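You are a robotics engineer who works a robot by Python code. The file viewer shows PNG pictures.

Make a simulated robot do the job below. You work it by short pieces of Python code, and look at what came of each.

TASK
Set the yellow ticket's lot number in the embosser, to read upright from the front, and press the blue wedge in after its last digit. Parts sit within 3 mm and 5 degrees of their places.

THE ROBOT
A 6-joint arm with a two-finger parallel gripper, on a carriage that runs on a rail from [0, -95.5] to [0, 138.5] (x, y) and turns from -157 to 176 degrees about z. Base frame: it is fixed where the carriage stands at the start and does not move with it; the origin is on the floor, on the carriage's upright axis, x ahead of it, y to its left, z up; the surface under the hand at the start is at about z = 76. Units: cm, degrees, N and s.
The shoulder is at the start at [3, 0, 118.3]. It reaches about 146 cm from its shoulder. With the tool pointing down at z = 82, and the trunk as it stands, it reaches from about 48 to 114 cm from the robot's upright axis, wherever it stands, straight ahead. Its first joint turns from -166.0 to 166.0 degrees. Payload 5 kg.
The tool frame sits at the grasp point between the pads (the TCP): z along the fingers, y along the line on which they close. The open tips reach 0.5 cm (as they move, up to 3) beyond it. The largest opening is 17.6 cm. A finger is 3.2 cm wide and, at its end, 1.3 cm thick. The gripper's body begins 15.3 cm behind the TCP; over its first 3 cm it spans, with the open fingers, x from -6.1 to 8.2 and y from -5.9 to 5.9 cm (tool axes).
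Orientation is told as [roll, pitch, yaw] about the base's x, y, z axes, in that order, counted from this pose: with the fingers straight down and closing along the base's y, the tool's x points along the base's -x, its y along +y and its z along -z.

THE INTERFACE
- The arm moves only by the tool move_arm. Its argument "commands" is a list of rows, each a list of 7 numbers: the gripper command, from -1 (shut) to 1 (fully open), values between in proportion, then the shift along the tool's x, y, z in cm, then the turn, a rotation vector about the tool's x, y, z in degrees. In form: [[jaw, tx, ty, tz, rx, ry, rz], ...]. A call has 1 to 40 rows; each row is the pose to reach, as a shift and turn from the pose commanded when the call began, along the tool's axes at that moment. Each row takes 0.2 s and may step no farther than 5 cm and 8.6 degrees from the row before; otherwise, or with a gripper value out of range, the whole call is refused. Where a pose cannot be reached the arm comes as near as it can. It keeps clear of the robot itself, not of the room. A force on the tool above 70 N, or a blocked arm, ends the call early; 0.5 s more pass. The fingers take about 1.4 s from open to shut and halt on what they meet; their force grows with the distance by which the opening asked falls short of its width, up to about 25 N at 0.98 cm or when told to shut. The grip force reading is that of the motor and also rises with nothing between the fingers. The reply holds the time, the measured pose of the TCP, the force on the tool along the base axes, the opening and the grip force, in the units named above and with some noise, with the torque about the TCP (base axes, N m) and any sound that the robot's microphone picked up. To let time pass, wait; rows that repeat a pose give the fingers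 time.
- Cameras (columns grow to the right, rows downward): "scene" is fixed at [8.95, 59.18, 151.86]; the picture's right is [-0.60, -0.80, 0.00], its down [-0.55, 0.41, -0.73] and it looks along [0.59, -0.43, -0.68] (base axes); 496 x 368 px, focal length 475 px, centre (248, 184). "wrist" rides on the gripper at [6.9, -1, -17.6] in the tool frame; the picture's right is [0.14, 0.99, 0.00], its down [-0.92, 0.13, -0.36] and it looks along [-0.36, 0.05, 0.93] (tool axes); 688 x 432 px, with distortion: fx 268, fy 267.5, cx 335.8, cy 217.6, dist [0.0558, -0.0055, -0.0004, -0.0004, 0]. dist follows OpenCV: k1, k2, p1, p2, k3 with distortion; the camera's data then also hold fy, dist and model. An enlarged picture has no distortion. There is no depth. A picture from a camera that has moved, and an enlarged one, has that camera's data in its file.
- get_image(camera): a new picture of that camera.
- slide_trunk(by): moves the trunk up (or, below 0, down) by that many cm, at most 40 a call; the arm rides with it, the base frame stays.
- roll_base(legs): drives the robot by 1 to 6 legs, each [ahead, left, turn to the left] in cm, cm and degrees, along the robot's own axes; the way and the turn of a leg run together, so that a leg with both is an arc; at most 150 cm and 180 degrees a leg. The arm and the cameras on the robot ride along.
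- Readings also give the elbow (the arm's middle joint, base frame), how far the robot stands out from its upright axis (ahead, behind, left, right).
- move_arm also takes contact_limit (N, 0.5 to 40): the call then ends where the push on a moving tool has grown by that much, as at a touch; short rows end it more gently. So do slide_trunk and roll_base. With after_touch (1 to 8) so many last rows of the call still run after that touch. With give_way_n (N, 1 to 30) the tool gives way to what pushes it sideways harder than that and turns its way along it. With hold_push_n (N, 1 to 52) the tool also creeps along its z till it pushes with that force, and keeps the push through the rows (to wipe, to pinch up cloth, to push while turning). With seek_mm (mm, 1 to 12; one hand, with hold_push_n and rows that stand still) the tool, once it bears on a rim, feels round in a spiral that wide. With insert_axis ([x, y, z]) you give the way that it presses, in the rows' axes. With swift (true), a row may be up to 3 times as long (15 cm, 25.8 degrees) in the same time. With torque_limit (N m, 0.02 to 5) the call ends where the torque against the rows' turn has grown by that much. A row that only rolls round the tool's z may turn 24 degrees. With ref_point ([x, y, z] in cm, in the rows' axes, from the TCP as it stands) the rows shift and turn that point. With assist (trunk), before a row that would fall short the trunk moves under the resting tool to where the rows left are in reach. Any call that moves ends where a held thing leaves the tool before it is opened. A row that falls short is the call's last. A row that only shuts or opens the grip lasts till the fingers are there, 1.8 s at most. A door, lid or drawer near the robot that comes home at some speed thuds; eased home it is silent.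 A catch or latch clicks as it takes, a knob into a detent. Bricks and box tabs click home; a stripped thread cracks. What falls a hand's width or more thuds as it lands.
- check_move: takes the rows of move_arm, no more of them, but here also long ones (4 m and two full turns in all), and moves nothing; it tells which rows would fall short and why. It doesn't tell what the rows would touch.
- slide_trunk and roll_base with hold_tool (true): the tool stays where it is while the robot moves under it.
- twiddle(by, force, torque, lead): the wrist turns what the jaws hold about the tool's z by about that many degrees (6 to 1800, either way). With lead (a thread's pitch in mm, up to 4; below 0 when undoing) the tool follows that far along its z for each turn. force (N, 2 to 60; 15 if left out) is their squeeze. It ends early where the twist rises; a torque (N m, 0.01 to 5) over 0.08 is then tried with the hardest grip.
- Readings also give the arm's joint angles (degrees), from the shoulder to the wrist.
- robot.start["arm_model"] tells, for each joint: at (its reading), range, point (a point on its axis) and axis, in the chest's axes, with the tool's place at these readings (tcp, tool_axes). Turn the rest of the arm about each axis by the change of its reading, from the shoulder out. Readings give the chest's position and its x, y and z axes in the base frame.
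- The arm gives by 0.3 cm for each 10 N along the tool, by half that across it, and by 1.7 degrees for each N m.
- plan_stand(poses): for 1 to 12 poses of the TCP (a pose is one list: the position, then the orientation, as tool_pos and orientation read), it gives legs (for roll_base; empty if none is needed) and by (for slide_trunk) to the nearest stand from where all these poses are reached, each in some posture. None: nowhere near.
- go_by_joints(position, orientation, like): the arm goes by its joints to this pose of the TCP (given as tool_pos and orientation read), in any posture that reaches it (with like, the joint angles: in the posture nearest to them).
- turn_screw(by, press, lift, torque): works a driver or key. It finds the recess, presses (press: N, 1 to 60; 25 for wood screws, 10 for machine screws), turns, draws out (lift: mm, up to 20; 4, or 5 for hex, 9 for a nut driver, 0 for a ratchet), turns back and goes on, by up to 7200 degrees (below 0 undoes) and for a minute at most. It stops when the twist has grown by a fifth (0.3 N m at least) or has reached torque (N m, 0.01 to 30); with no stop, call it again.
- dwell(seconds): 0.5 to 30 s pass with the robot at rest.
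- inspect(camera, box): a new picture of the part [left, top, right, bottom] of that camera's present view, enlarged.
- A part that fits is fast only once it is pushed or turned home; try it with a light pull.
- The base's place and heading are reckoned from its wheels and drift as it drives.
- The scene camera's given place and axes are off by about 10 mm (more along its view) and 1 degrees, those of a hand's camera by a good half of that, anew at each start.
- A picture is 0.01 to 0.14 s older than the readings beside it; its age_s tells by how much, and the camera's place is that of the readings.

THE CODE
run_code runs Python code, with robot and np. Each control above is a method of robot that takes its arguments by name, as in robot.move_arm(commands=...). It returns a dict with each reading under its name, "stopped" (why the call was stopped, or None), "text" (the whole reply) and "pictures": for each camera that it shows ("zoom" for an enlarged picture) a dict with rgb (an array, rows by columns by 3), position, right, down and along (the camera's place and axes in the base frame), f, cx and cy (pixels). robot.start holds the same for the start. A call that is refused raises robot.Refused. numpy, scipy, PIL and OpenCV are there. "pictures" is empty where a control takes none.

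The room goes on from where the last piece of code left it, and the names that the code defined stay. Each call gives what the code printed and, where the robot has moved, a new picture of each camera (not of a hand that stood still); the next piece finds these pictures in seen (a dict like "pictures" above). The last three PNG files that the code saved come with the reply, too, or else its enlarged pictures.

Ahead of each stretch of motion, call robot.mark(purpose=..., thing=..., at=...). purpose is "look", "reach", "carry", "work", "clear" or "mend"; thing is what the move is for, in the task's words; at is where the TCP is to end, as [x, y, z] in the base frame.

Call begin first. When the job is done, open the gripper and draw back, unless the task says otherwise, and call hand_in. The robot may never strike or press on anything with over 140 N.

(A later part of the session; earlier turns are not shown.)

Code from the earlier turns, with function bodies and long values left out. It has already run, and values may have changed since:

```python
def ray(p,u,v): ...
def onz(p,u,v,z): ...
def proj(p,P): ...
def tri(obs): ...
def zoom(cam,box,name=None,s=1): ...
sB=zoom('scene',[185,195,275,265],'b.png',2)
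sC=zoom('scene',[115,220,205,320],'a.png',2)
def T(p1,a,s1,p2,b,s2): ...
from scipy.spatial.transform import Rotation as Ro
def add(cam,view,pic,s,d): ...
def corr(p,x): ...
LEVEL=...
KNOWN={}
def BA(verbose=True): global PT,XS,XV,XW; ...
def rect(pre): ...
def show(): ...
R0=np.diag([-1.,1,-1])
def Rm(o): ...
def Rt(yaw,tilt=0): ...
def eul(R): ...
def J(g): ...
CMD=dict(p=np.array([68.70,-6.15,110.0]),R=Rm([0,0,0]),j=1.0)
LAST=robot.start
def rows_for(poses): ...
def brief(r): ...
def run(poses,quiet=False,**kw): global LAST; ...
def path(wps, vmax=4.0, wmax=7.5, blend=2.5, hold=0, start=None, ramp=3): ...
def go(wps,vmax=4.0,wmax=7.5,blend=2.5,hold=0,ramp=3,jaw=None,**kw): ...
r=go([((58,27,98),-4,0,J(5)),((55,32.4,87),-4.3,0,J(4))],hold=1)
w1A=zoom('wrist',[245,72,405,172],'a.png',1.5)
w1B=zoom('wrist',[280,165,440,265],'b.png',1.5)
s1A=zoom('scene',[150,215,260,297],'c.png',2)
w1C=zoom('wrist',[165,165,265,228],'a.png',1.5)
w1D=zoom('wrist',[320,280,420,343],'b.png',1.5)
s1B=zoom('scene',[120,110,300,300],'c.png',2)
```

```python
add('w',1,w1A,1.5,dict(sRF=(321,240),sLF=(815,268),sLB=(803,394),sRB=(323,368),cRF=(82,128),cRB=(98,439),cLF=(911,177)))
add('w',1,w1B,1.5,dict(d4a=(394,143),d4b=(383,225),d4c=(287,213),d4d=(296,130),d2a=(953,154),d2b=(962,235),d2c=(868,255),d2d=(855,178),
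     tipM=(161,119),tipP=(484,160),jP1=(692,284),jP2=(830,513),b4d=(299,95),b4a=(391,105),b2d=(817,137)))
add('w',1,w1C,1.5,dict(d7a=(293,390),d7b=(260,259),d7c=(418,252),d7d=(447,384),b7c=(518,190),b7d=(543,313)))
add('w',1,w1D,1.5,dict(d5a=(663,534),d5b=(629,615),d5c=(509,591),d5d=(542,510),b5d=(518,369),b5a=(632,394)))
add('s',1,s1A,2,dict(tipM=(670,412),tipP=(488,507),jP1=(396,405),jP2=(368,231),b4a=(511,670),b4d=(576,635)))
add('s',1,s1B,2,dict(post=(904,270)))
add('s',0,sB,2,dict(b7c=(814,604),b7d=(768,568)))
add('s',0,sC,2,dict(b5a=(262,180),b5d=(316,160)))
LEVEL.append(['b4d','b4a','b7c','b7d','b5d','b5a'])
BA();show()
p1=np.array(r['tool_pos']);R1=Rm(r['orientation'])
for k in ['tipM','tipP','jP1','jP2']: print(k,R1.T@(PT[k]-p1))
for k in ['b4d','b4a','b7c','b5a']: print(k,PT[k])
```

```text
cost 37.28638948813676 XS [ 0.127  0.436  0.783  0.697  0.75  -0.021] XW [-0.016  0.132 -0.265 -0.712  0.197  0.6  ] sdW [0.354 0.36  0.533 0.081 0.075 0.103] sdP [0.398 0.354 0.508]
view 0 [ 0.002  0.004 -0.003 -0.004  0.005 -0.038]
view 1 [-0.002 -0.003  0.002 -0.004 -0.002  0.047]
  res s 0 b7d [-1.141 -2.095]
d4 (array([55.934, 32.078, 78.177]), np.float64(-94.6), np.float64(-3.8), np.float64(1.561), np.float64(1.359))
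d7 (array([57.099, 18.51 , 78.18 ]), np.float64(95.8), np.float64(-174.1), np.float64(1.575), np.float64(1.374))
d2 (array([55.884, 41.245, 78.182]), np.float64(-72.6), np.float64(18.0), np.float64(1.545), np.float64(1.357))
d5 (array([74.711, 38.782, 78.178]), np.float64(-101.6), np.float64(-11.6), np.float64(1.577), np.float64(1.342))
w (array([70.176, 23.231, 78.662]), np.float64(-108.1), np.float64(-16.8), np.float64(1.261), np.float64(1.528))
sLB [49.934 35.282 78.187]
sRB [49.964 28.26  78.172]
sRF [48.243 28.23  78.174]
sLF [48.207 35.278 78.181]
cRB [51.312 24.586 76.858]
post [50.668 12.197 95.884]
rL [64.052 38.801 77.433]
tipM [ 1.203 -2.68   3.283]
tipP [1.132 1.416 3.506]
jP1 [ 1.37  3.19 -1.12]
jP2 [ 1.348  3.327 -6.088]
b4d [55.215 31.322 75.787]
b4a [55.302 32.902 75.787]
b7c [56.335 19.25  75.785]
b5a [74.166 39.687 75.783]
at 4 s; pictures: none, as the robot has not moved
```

```python
KNOWN['tipM']=(p1+R1@np.array([1.52,-2.03,2.85]),np.array([.1,.04,.25]))
KNOWN['tipP']=(p1+R1@np.array([1.52,2.03,2.85]),np.array([.1,.04,.25]))
BA();show()
for k in ['tipM','tipP','jP1','jP2']: print(k,R1.T@(PT[k]-p1))
for k in ['b4d','b4a','b7c','b5a']: print(k,PT[k])
w1E=zoom('wrist',[270,172,330,210],'a.png',1.5)
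w1F=zoom('wrist',[335,180,395,218],'b.png',1.5)
s1C=zoom('scene',[180,225,240,285],'c.png',2)
```

```text
cost 39.76018522197152 XS [-0.241  0.484 -0.017  0.68   0.771  0.027] XW [ 0.659  0.074 -0.812 -0.72   0.18   0.655] sdW [0.054 0.098 0.182 0.08  0.075 0.098] sdP [0.077 0.037 0.184]
view 0 [ 0.005  0.005 -0.002 -0.005  0.005 -0.035]
view 1 [-0.002 -0.004  0.001 -0.003 -0.002  0.044]
  res s 0 b7d [-1.115 -2.136]
d4 (array([55.641, 32.731, 78.665]), np.float64(-94.6), np.float64(-3.8), np.float64(1.561), np.float64(1.359))
d7 (array([56.792, 19.16 , 78.667]), np.float64(95.7), np.float64(-174.2), np.float64(1.575), np.float64(1.374))
d2 (array([55.599, 41.899, 78.67 ]), np.float64(-72.6), np.float64(17.9), np.float64(1.545), np.float64(1.357))
d5 (array([74.428, 39.418, 78.666]), np.float64(-101.7), np.float64(-11.7), np.float64(1.577), np.float64(1.343))
w (array([69.875, 23.87 , 79.146]), np.float64(-108.1), np.float64(-16.9), np.float64(1.261), np.float64(1.528))
sLB [49.643 35.941 78.675]
sRB [49.665 28.918 78.66 ]
sRF [47.944 28.89  78.662]
sLF [47.916 35.938 78.669]
cRB [51.011 25.242 77.345]
post [50.351 12.849 96.374]
rL [63.767 39.448 77.92 ]
tipM [ 1.548 -2.049  2.79 ]
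tipP [1.48  2.043 2.993]
jP1 [ 1.713  3.817 -1.619]
jP2 [ 1.692  3.952 -6.59 ]
b4d [54.921 31.975 76.273]
b4a [55.01  33.556 76.272]
b7c [56.029 19.902 76.27 ]
b5a [73.885 40.324 76.269]
at 4 s; pictures: a.png, b.png, c.png
```

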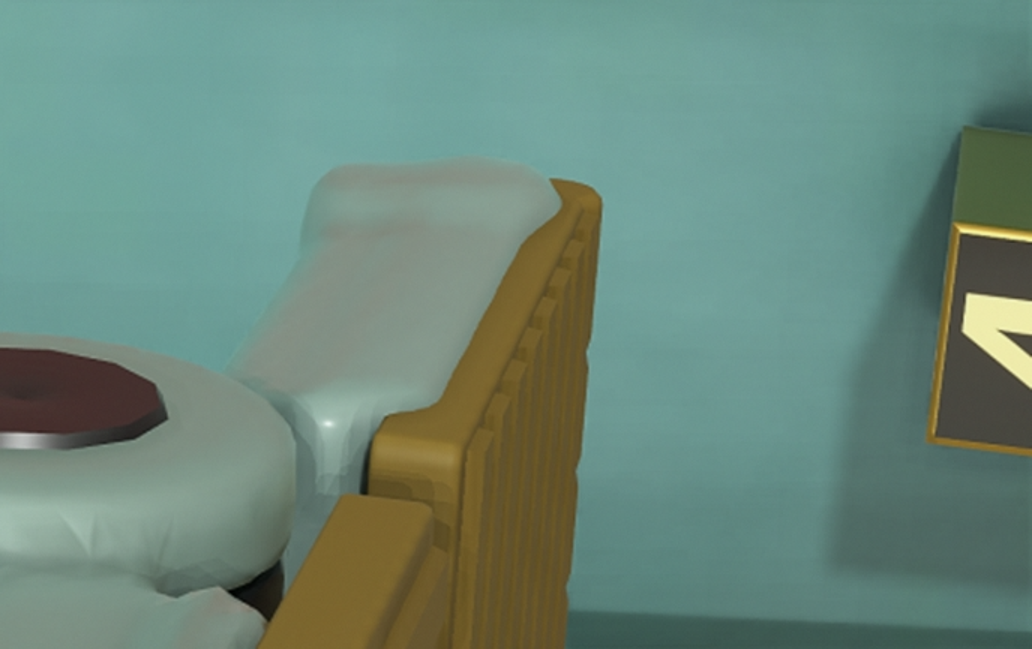

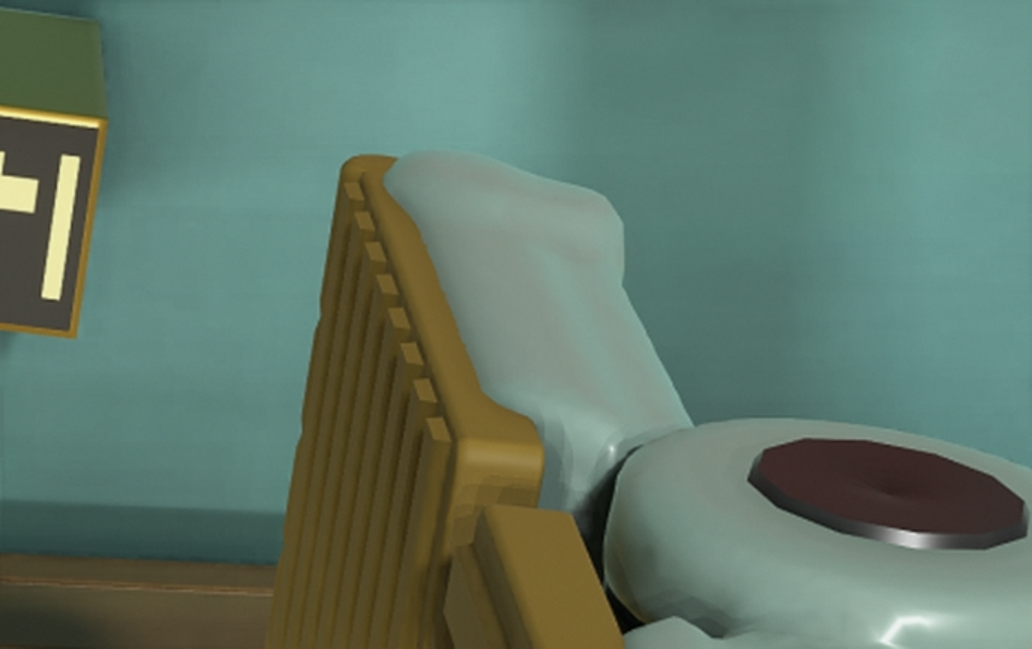

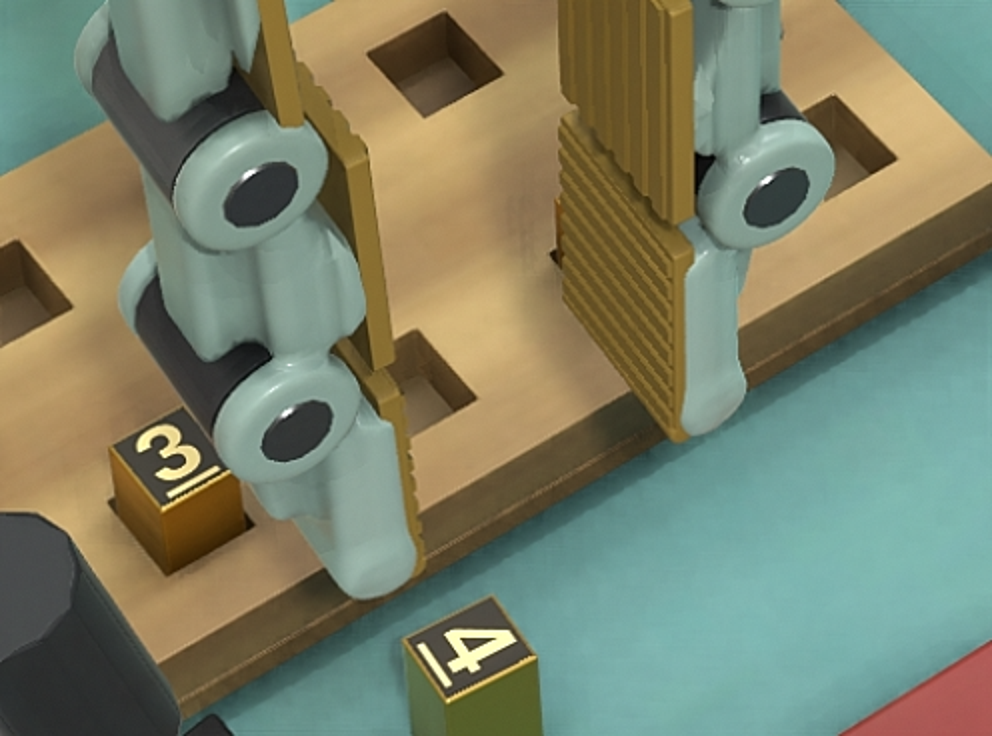

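```python
def grasp_pos(c,yaw,tilt=0,off=0.95,depth=0.8,ext=2.8):
    # TCP such that the point 'depth' under the top centre c lies at tool (-off,0,ext)
    R=Rt(yaw,tilt); return np.array(c)-np.array([0,0,depth])-R@np.array([-off,0,ext])
c4=rect('d4')[0]; g=grasp_pos(c4,-4.2); print(g)
robot.mark(purpose='reach',thing='digit 4',at=list(map(float,g)))
r=go([(g+[0,0,2.0],-4.2,0,J(3.4)),(g,-4.2,0,J(3.2))],vmax=2.0,blend=1.0,hold=1,ramp=2)
w2A=zoom('wrist',[280,165,400,265],'a.png',1.5)
s2A=zoom('scene',[175,245,255,305],'b.png',2)
```

```text
[54.693 32.801 80.665]
{'stopped': None, 'time_s': 5.7, 'tool_pos': [54.61, 32.92, 80.51], 'orientation': [-0.1, 0.1, -4.2], 'wrist_force': [-0.7, 0.3, 1.0], 'torque': [-0.01, -0.06, -0.03], 'finger_gap': 3.31, 'grip_force': 0.1, 'joint angles': [-32.4, 46.5, 0.0, 125.4, 0.6, 8.2, 36.0]}
at 6 s; pictures: scene, wrist, a.png, b.png
```

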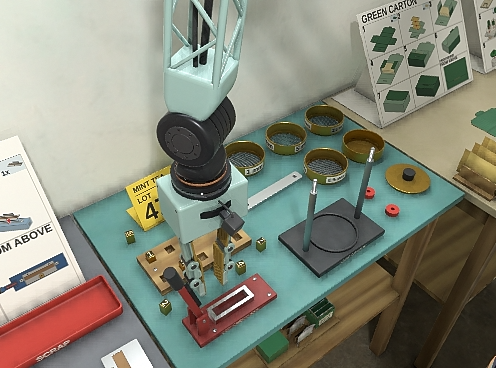

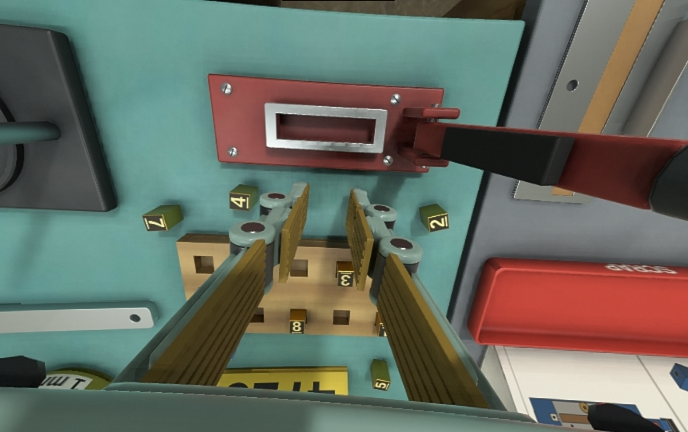

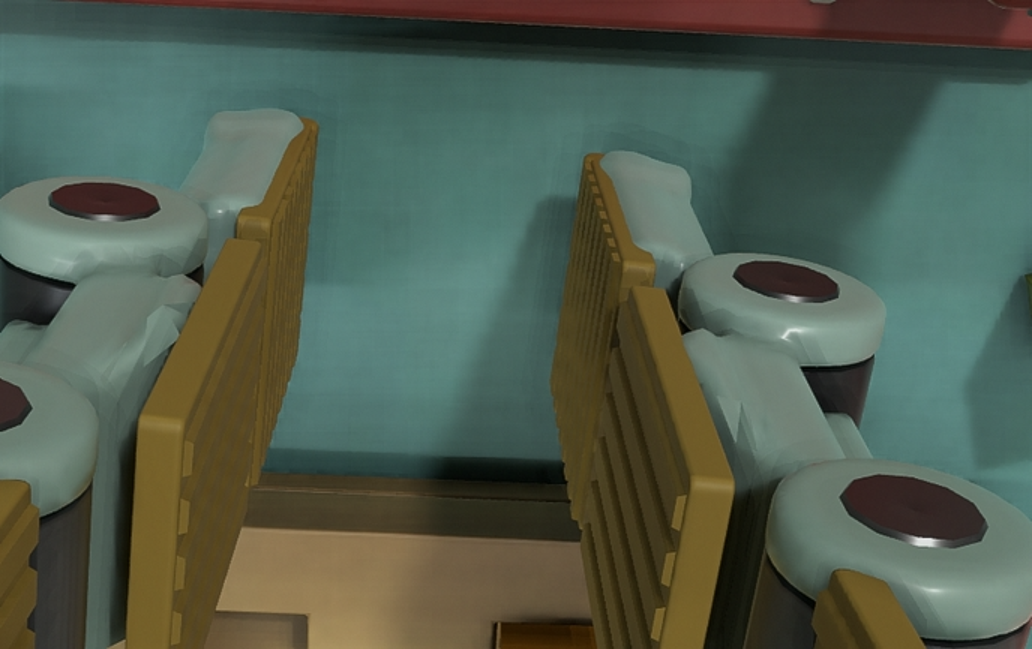

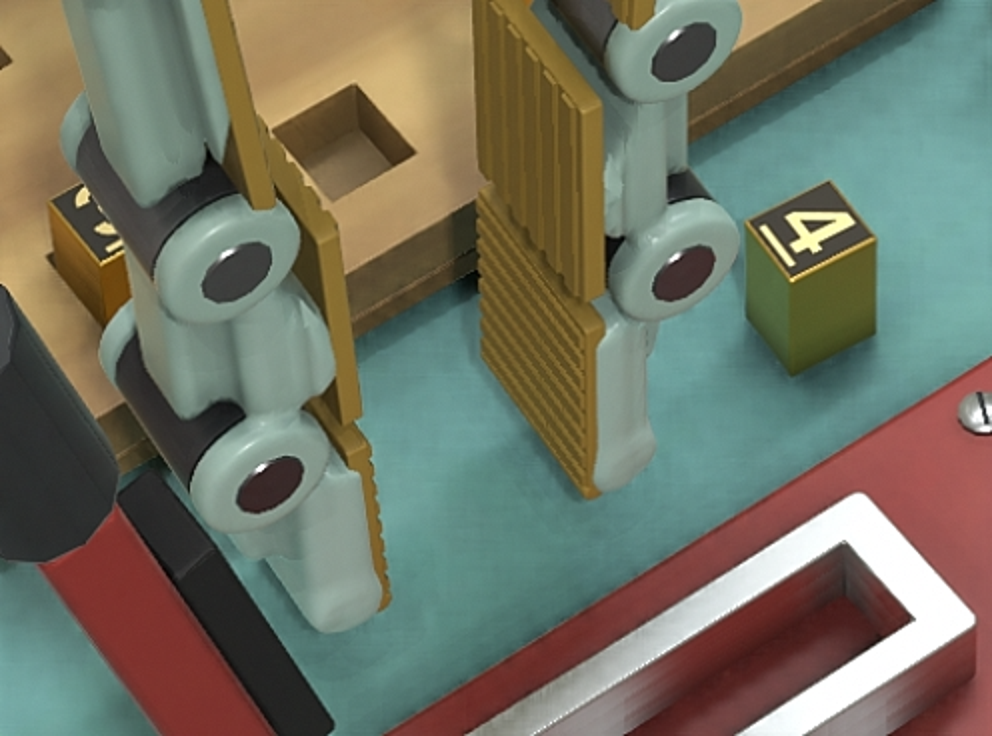

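```python
print(r['text'])
w2B=zoom('wrist',[130,160,280,254],'a.png',1.5)
w2C=zoom('wrist',[215,65,415,190],'b.png',1.5)
w2D=zoom('wrist',[390,110,590,240],'c.png',1.5)
```

```text
time_s: 5.7
tool_pos: [54.61, 32.92, 80.51]
orientation: [-0.1, 0.1, -4.2]
wrist_force: [-0.7, 0.3, 1.0]
torque: [-0.01, -0.06, -0.03]
finger_gap: 3.31
grip_force: 0.1
joint angles: [-32.4, 46.5, 0.0, 125.4, 0.6, 8.2, 36.0]
elbow: [45.49, 26.78, 159.97]
joints allow a turn about the tool's z of: [140.0, -210.0]
trunk travel left (down, up): [-15.0, 20.0]
robot x, y, heading: [0.03, 0.23, 0.0]
stands out: [61.3, 24.7, 161.6, 118.5]
chest position: [0.04, 0.02, 118.31]
chest axes: [[1.0, 0.0, 0.0001], [0.0, 1.0, 0.0], [-0.0001, 0.0, 1.0]]
at 6 s; pictures: a.png, b.png, c.png
```

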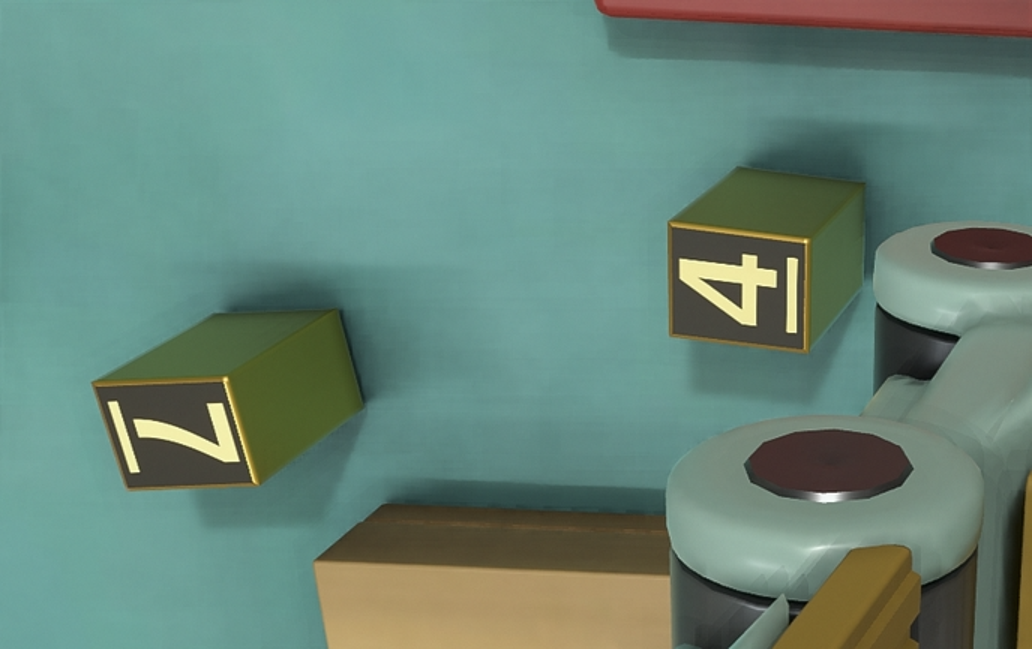

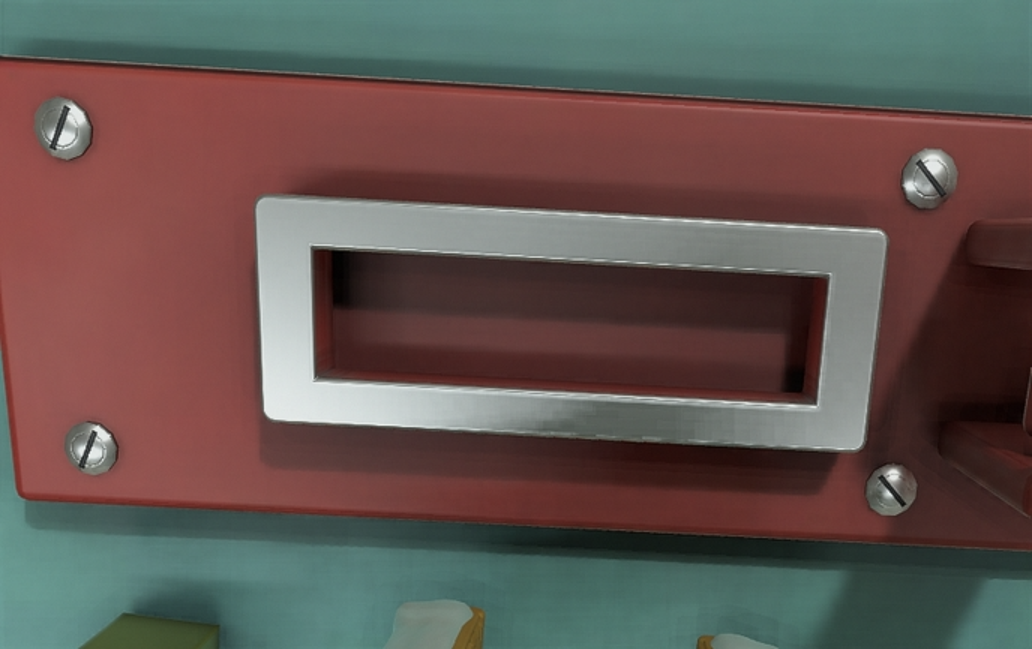

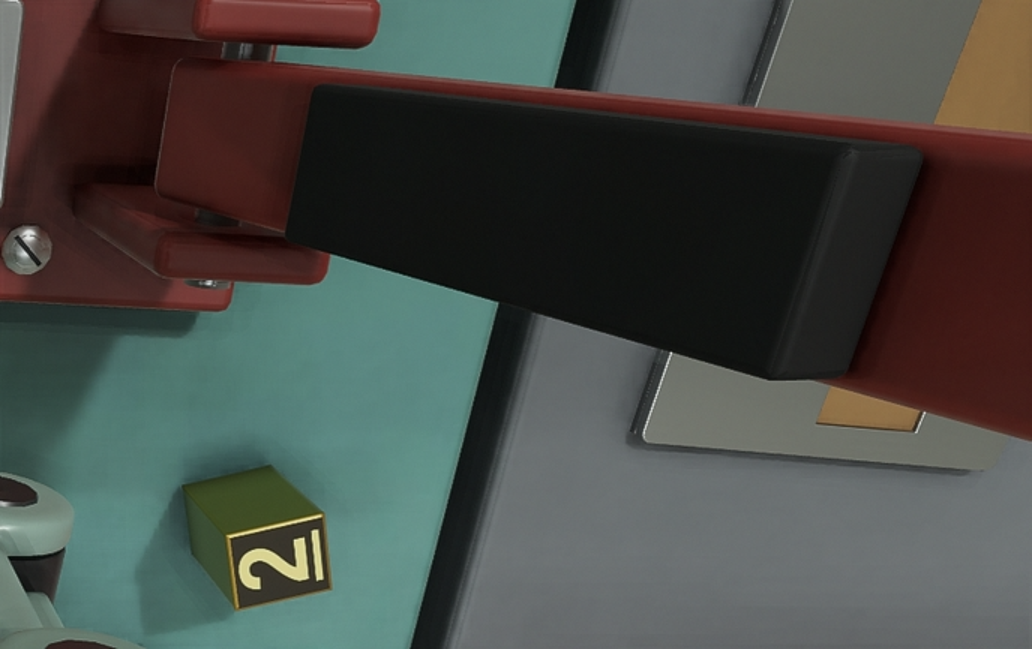

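```python
add('w',2,w2B,1.5,dict(e4a=(810,238),e4b=(808,352),e4c=(669,336),e4d=(669,220),d7a=(128,490),d7b=(92,383),d7c=(227,376),d7d=(257,486),b7c=(341,309),b7d=(364,407)))
add('s',2,s2A,2,dict(e4a=(790,282),e4b=(746,220),e4c=(833,181),e4d=(877,238),padLF=(334,726)))
add('w',2,w2C,1.5,dict(sRF=(311,246),sLF=(830,274),sLB=(816,405),sRB=(314,380),cRF=(63,128),cRB=(91,448),cLF=(929,178)))
add('w',2,w2D,1.5,dict(d2a=(324,512),d2b=(332,590),d2c=(236,610),d2d=(227,536),padLF=(313,86),padTF=(850,147)))
add('s',2,s2A,2,dict(padTF=(210,550)))
LEVEL[1]+=['e4a','e4b','e4c','e4d']
BA();show();print(rect('e4'),PT['padLF'],PT['padTF'])
w1=seen['wrist']
sc=corr(s1A,XS)
for nm,(u,v) in dict(knobc=(176,517),knob_e=(232,510)).items():
    o,d=ray(sc,u/2,v/2); print(nm,o+d*(48.8-o[0])/d[0])
# slot floor
wc=corr(w2C,XW+XV[2])
for z in [77.1,77.3,77.5]:
    print(z,[onz(wc,u/1.5,v/1.5,z)[:2] for u,v in [(333,252),(333,376),(812,279),(802,393)]])
```

```text
cost 56.905690488934255 XS [-0.117  0.391 -0.173  0.633  0.687 -0.016] XW [ 0.591  0.154 -0.868 -0.691  0.224  0.597] sdW [0.048 0.098 0.179 0.078 0.071 0.095] sdP [0.076 0.036 0.184]
view 0 [ 0.003  0.005 -0.002 -0.014 -0.002 -0.032]
view 1 [ 0.027 -0.056 -0.004  0.035  0.064  0.066]
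view 2 [-0.027  0.047  0.004 -0.029 -0.057 -0.019]
d4 (array([55.629, 32.745, 78.662]), np.float64(-94.6), np.float64(-3.8), np.float64(1.564), np.float64(1.361))
d7 (array([56.795, 19.15 , 78.664]), np.float64(95.8), np.float64(-174.2), np.float64(1.575), np.float64(1.378))
d2 (array([55.577, 41.937, 78.666]), np.float64(-72.6), np.float64(17.6), np.float64(1.558), np.float64(1.368))
d5 (array([74.441, 39.467, 78.66 ]), np.float64(-101.7), np.float64(-11.6), np.float64(1.58), np.float64(1.344))
w (array([69.902, 23.891, 79.131]), np.float64(-108.1), np.float64(-16.8), np.float64(1.263), np.float64(1.531))
sLB [49.618 35.951 78.681]
sRB [49.655 28.907 78.671]
sRF [47.921 28.89  78.665]
sLF [47.884 35.951 78.674]
cRB [50.996 25.236 77.344]
post [50.358 12.818 96.403]
rL [63.762 39.49  77.909]
(array([54.604, 25.889, 78.662]), np.float64(-94.6), np.float64(-5.0), np.float64(1.586), np.float64(1.391)) [48.005 38.617 84.593] [47.997 40.111 89.878]
knobc [48.8   42.928 95.628]
knob_e [48.8   41.95  95.037]
77.1 [array([48.019, 28.908]), array([49.767, 28.871]), array([48.   , 35.936]), array([49.627, 35.957])]
77.3 [array([48.014, 28.944]), array([49.747, 28.908]), array([47.995, 35.908]), array([49.607, 35.929])]
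77.5 [array([48.009, 28.981]), array([49.726, 28.946]), array([47.991, 35.881]), array([49.587, 35.901])]
at 6 s; pictures: none, as the robot has not moved
```

```python
print([w['position'] for w in (w2A,w2B,w2C,w2D,seen['wrist'])])
c4=rect('e4')[0]; g=grasp_pos(c4,-4.8); print(g)
robot.mark(purpose='mend',thing='digit 4',at=list(map(float,g)))
p=CMD['p']
r=go([(p+[0,0,3.2],-4.2,0,J(3.6)),(g+[0,0,3.2],-4.8,0,J(3.6)),(g,-4.8,0,J(3.4))],vmax=2.0,blend=1.2,hold=2,ramp=2)
w3A=zoom('wrist',[280,165,400,265],'a.png',1.5)
s3A=zoom('scene',[205,230,285,290],'b.png',2)
```

```text
[array([47.65, 32.38, 98.07]), array([47.65, 32.38, 98.07]), array([47.65, 32.38, 98.07]), array([47.65, 32.38, 98.07]), array([47.65, 32.38, 98.07])]
[53.658 25.968 80.662]
{'stopped': None, 'time_s': 7.9, 'tool_pos': [53.6, 25.92, 80.56], 'orientation': [-0.3, -0.1, -4.7], 'wrist_force': [0.2, 0.5, -0.2], 'torque': [0.01, -0.03, 0.03], 'finger_gap': 3.4, 'grip_force': 0.0, 'joint angles': [-27.3, 45.6, 0.0, 130.9, -2.9, 3.6, 34.9]}
at 8 s; pictures: scene, wrist, a.png, b.png
```

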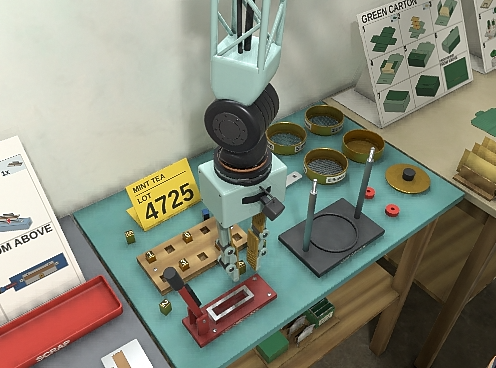

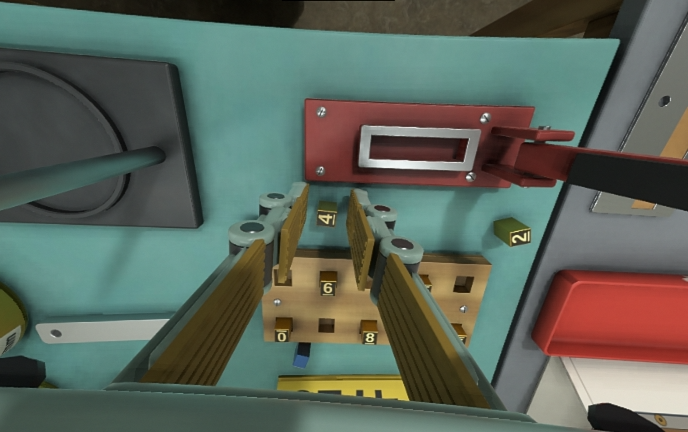

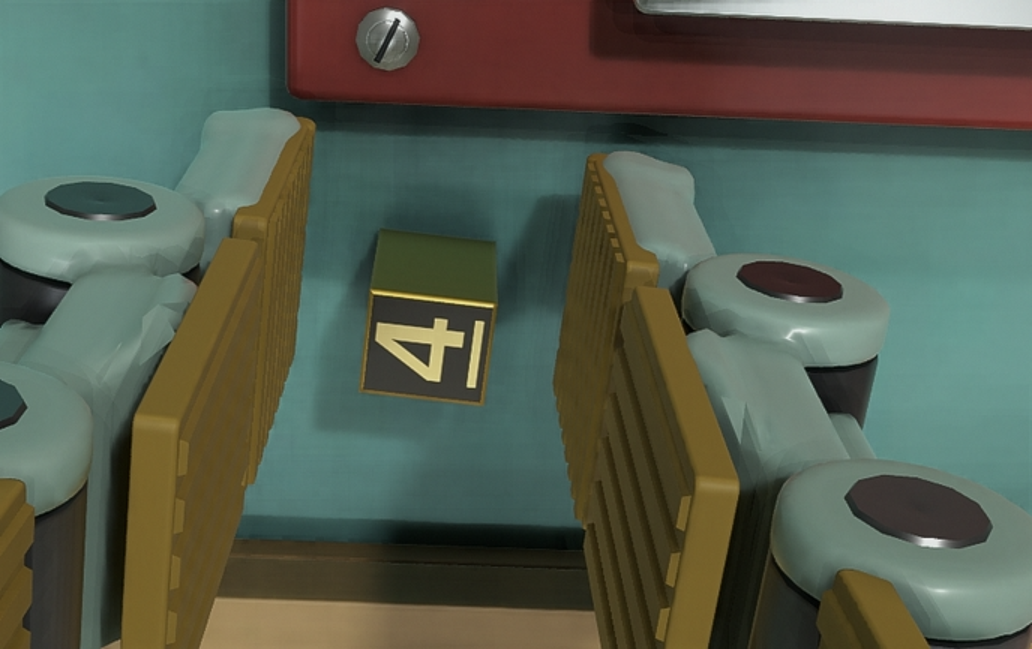

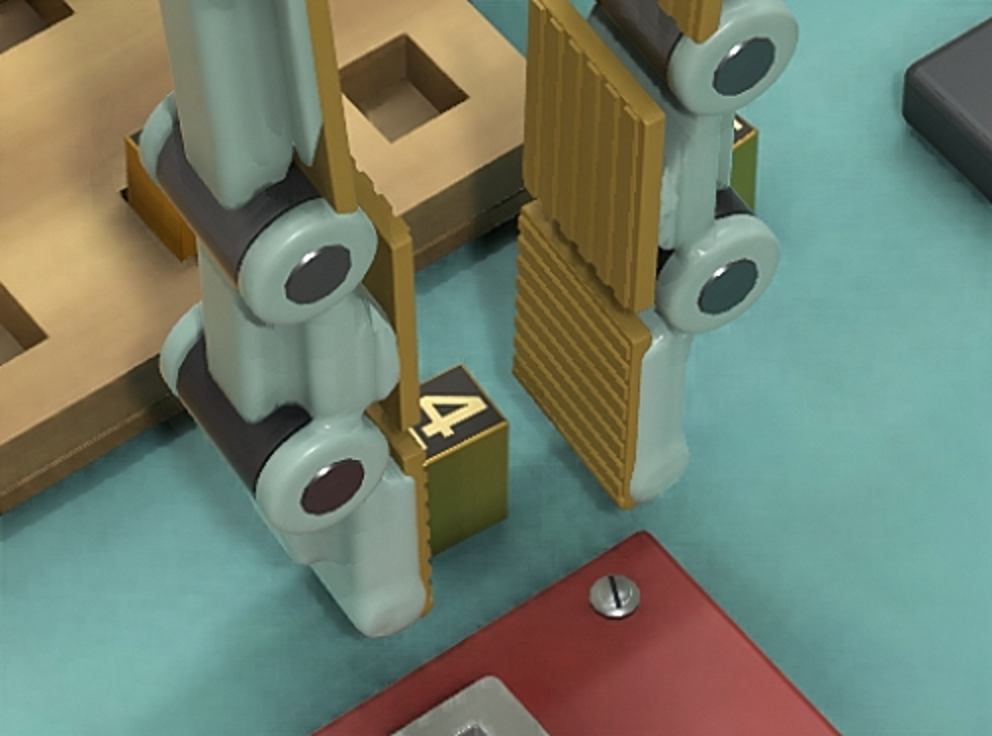

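```python
w3B=zoom('wrist',[262,310,352,367+10],'a.png',1.5)
robot.mark(purpose='reach',thing='digit 4',at=list(map(float,g)))
r=run([(CMD['p'],CMD['R'],-1.0)])
w4A=zoom('wrist',[290,180,370,245],'b.png',1.5)
s4A=zoom('scene',[215,245,275,290],'c.png',2)
```

```text
{'stopped': None, 'time_s': 8.7, 'tool_pos': [53.61, 25.92, 80.56], 'orientation': [-0.3, -0.1, -4.7], 'wrist_force': [0.2, -0.4, 0.5], 'torque': [0.04, -0.03, -0.01], 'finger_gap': 1.62, 'grip_force': 24.9, 'joint angles': [-27.3, 45.6, 0.0, 130.9, -3.0, 3.5, 35.0]}
at 9 s; pictures: scene, wrist, a.png, b.png, c.png
```

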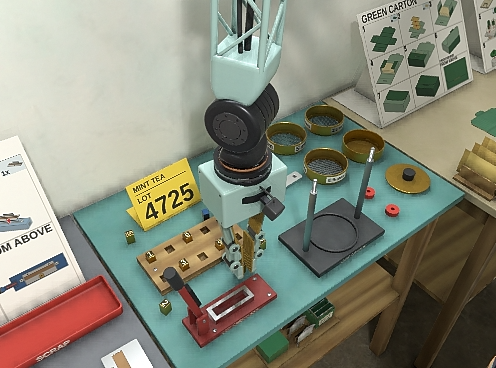

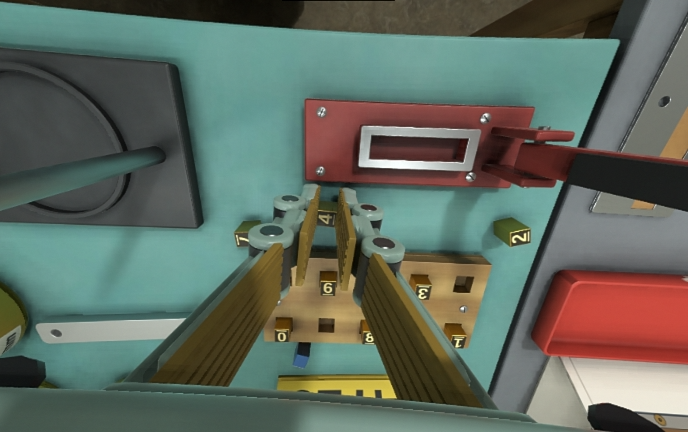

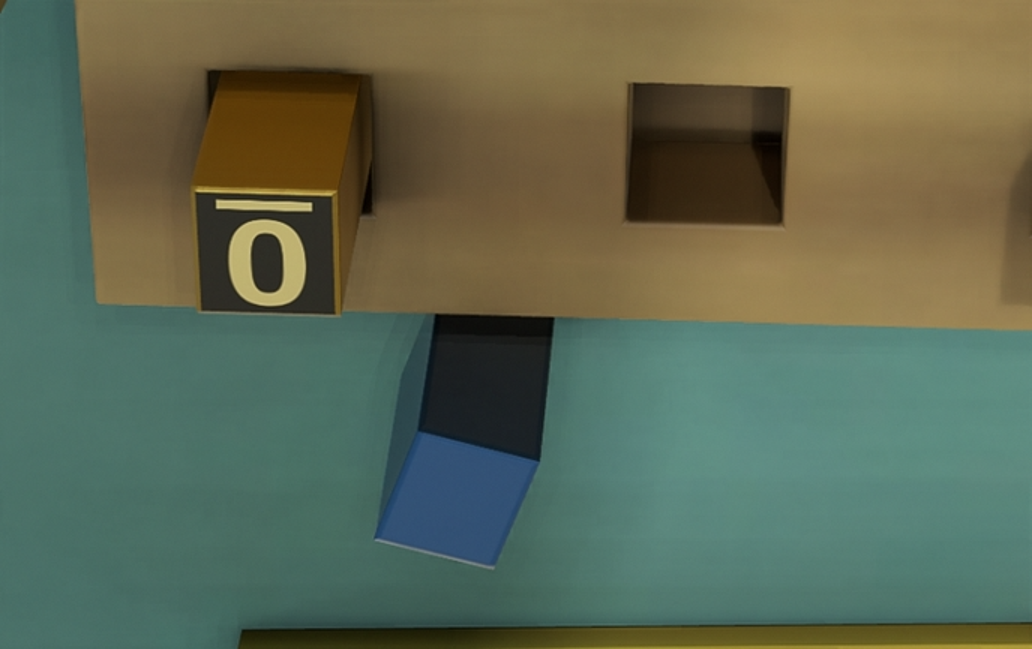

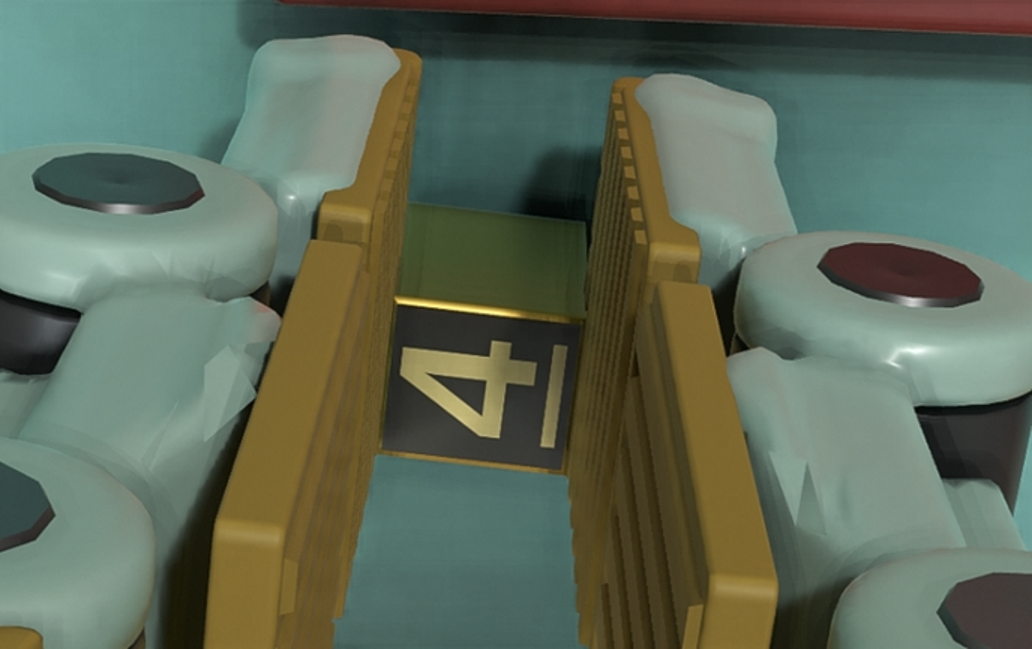

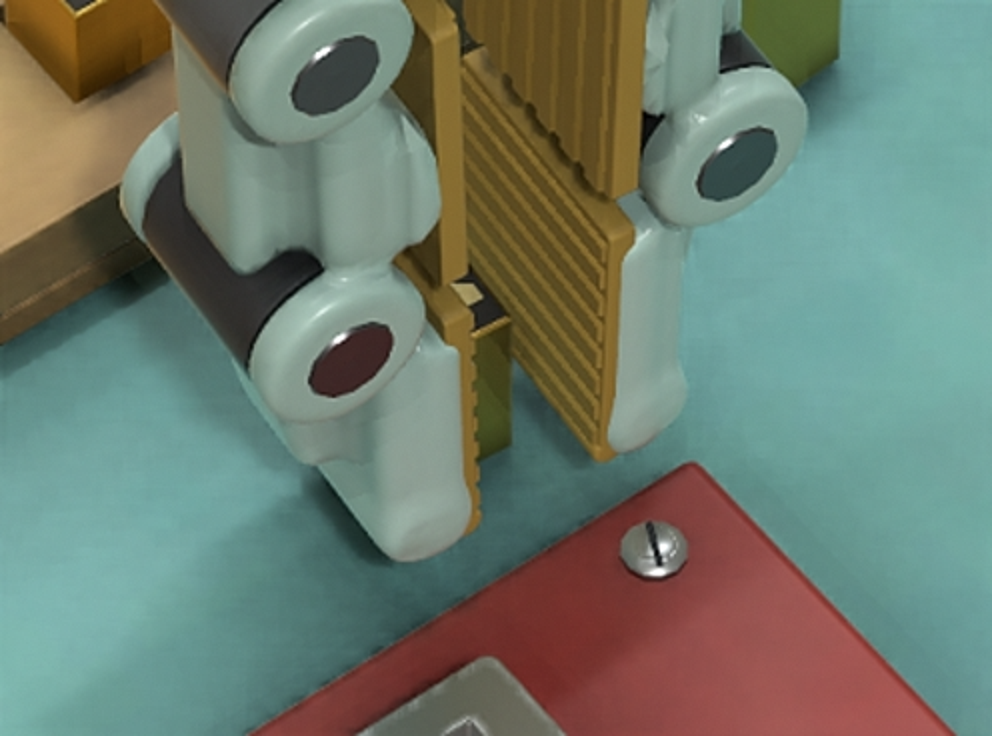

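```python
def pose(r): return np.array(r['tool_pos'],float),Rm(r['orientation'])
add('w',3,w3A,1.5,dict(e4a=(497,303),e4b=(484,405),e4c=(360,392),e4d=(370,289),cRB=(387,39)))
add('w',3,w3B,1.5,dict(wa=(540,461),wb=(494,569),wc=(375,540),wd=(419,431)))
BA(False);show();print(rect('e4'))
p,R=pose(r)
wc=corr(w4A,XW+XV[3])
q=np.array([R.T@(onz(wc,u/1.5,v/1.5,78.665)-p) for u,v in [(585,319),(567,474),(380,453),(395,297)]]);print(q,q.mean(0))
H4=q.mean(0)
SL=np.mean([PT[k] for k in ['sLB','sLF']],0);SR=np.mean([PT[k] for k in ['sRB','sRF']],0)
ax=(SL-SR)/np.linalg.norm(SL-SR);YS=np.degrees(np.arctan2(ax[1],ax[0]));print(SL,SR,YS)
top=SL-ax*0.9; top[2]=78.67+0.6+2.4
t=top-Rt(YS)@H4;print(t)
robot.mark(purpose='carry',thing='digit 4',at=list(map(float,t-[0,0,2.0])))
p=CMD['p']
r=go([(p+[0,0,3.6],2,0,-1),(t+[0.5,-1,1.2],YS-6,0,-1),(t,YS,0,-1)],vmax=2.0,wmax=7.8,blend=1.5,hold=2,ramp=2)
w5A=zoom('wrist',[270,120,390,260],'a.png',1.5)
s5A=zoom('scene',[185,265,265,325],'b.png',2)
```

```text
d4 (array([55.631, 32.741, 78.678]), np.float64(-94.6), np.float64(-3.8), np.float64(1.563), np.float64(1.36))
d7 (array([56.788, 19.156, 78.679]), np.float64(95.7), np.float64(-174.2), np.float64(1.574), np.float64(1.377))
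d2 (array([55.584, 41.925, 78.682]), np.float64(-72.7), np.float64(17.5), np.float64(1.556), np.float64(1.367))
d5 (array([74.433, 39.444, 78.677]), np.float64(-101.7), np.float64(-11.7), np.float64(1.579), np.float64(1.343))
w (array([69.89 , 23.882, 79.161]), np.float64(-107.4), np.float64(-17.0), np.float64(1.27), np.float64(1.552))
sLB [49.627 35.949 78.695]
sRB [49.659 28.911 78.685]
sRF [47.927 28.895 78.679]
sLF [47.895 35.95  78.688]
cRB [50.996 25.236 77.357]
post [50.352 12.831 96.4  ]
rL [63.763 39.474 77.929]
(array([54.604, 25.893, 78.679]), np.float64(-94.3), np.float64(-4.6), np.float64(1.587), np.float64(1.391))
[[-0.315  0.858  1.891]
 [-1.697  0.887  1.893]
 [-1.703 -0.672  1.902]
 [-0.32  -0.691  1.899]] [-1.009  0.095  1.896]
[48.761 35.95  78.692] [48.793 28.903 78.682] 90.26207253457963
[48.865 34.041 83.566]
{'stopped': None, 'time_s': 12.5, 'tool_pos': [48.81, 34.0, 83.51], 'orientation': [0.2, 0.0, 90.0], 'wrist_force': [0.0, 0.1, -0.4], 'torque': [0.01, -0.05, -0.01], 'finger_gap': 1.62, 'grip_force': 25.2, 'joint angles': [-36.5, 42.7, 0.0, 130.8, 1.1, 6.6, -54.6]}
at 13 s; pictures: scene, wrist, a.png, b.png
```

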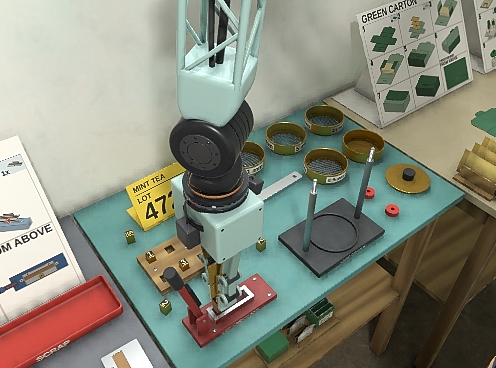

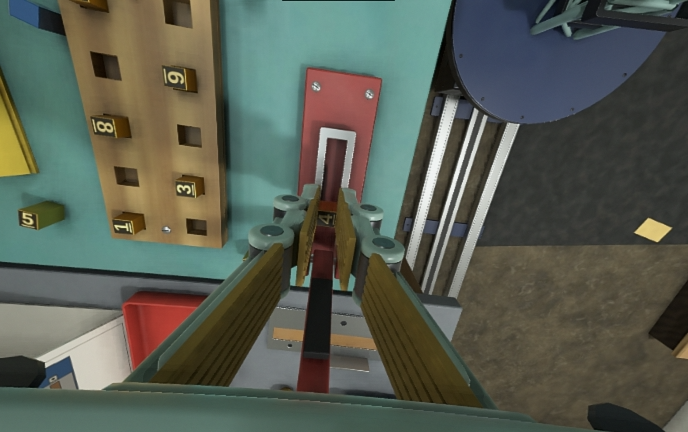

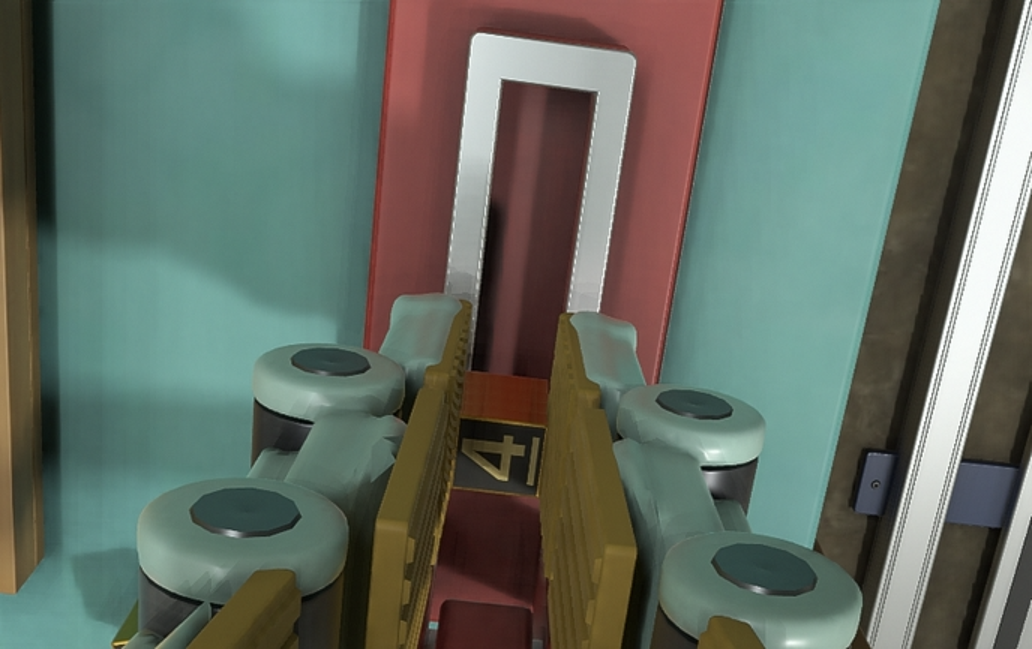

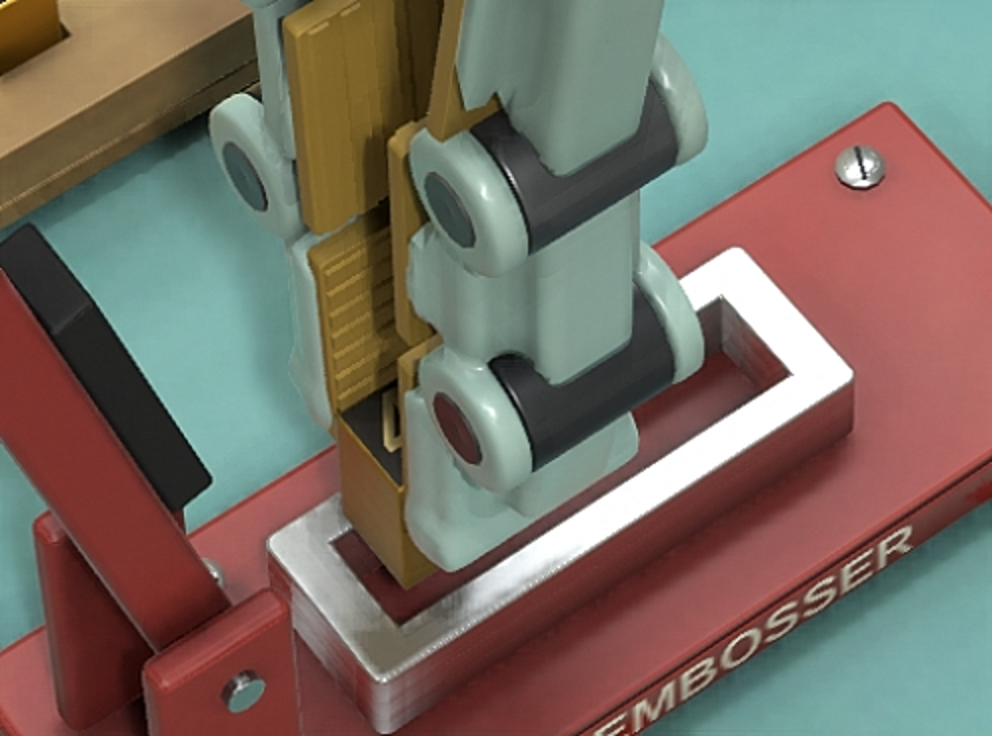

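```python
w5B=zoom('wrist',[295,165,365,235],'a.png',1.5)
w5C=zoom('wrist',[285,75,395,170],'b.png',1.5)
s5B=zoom('scene',[200,290,240,320],'c.png',2)
```

```text
at 13 s; pictures: a.png, b.png, c.png
```

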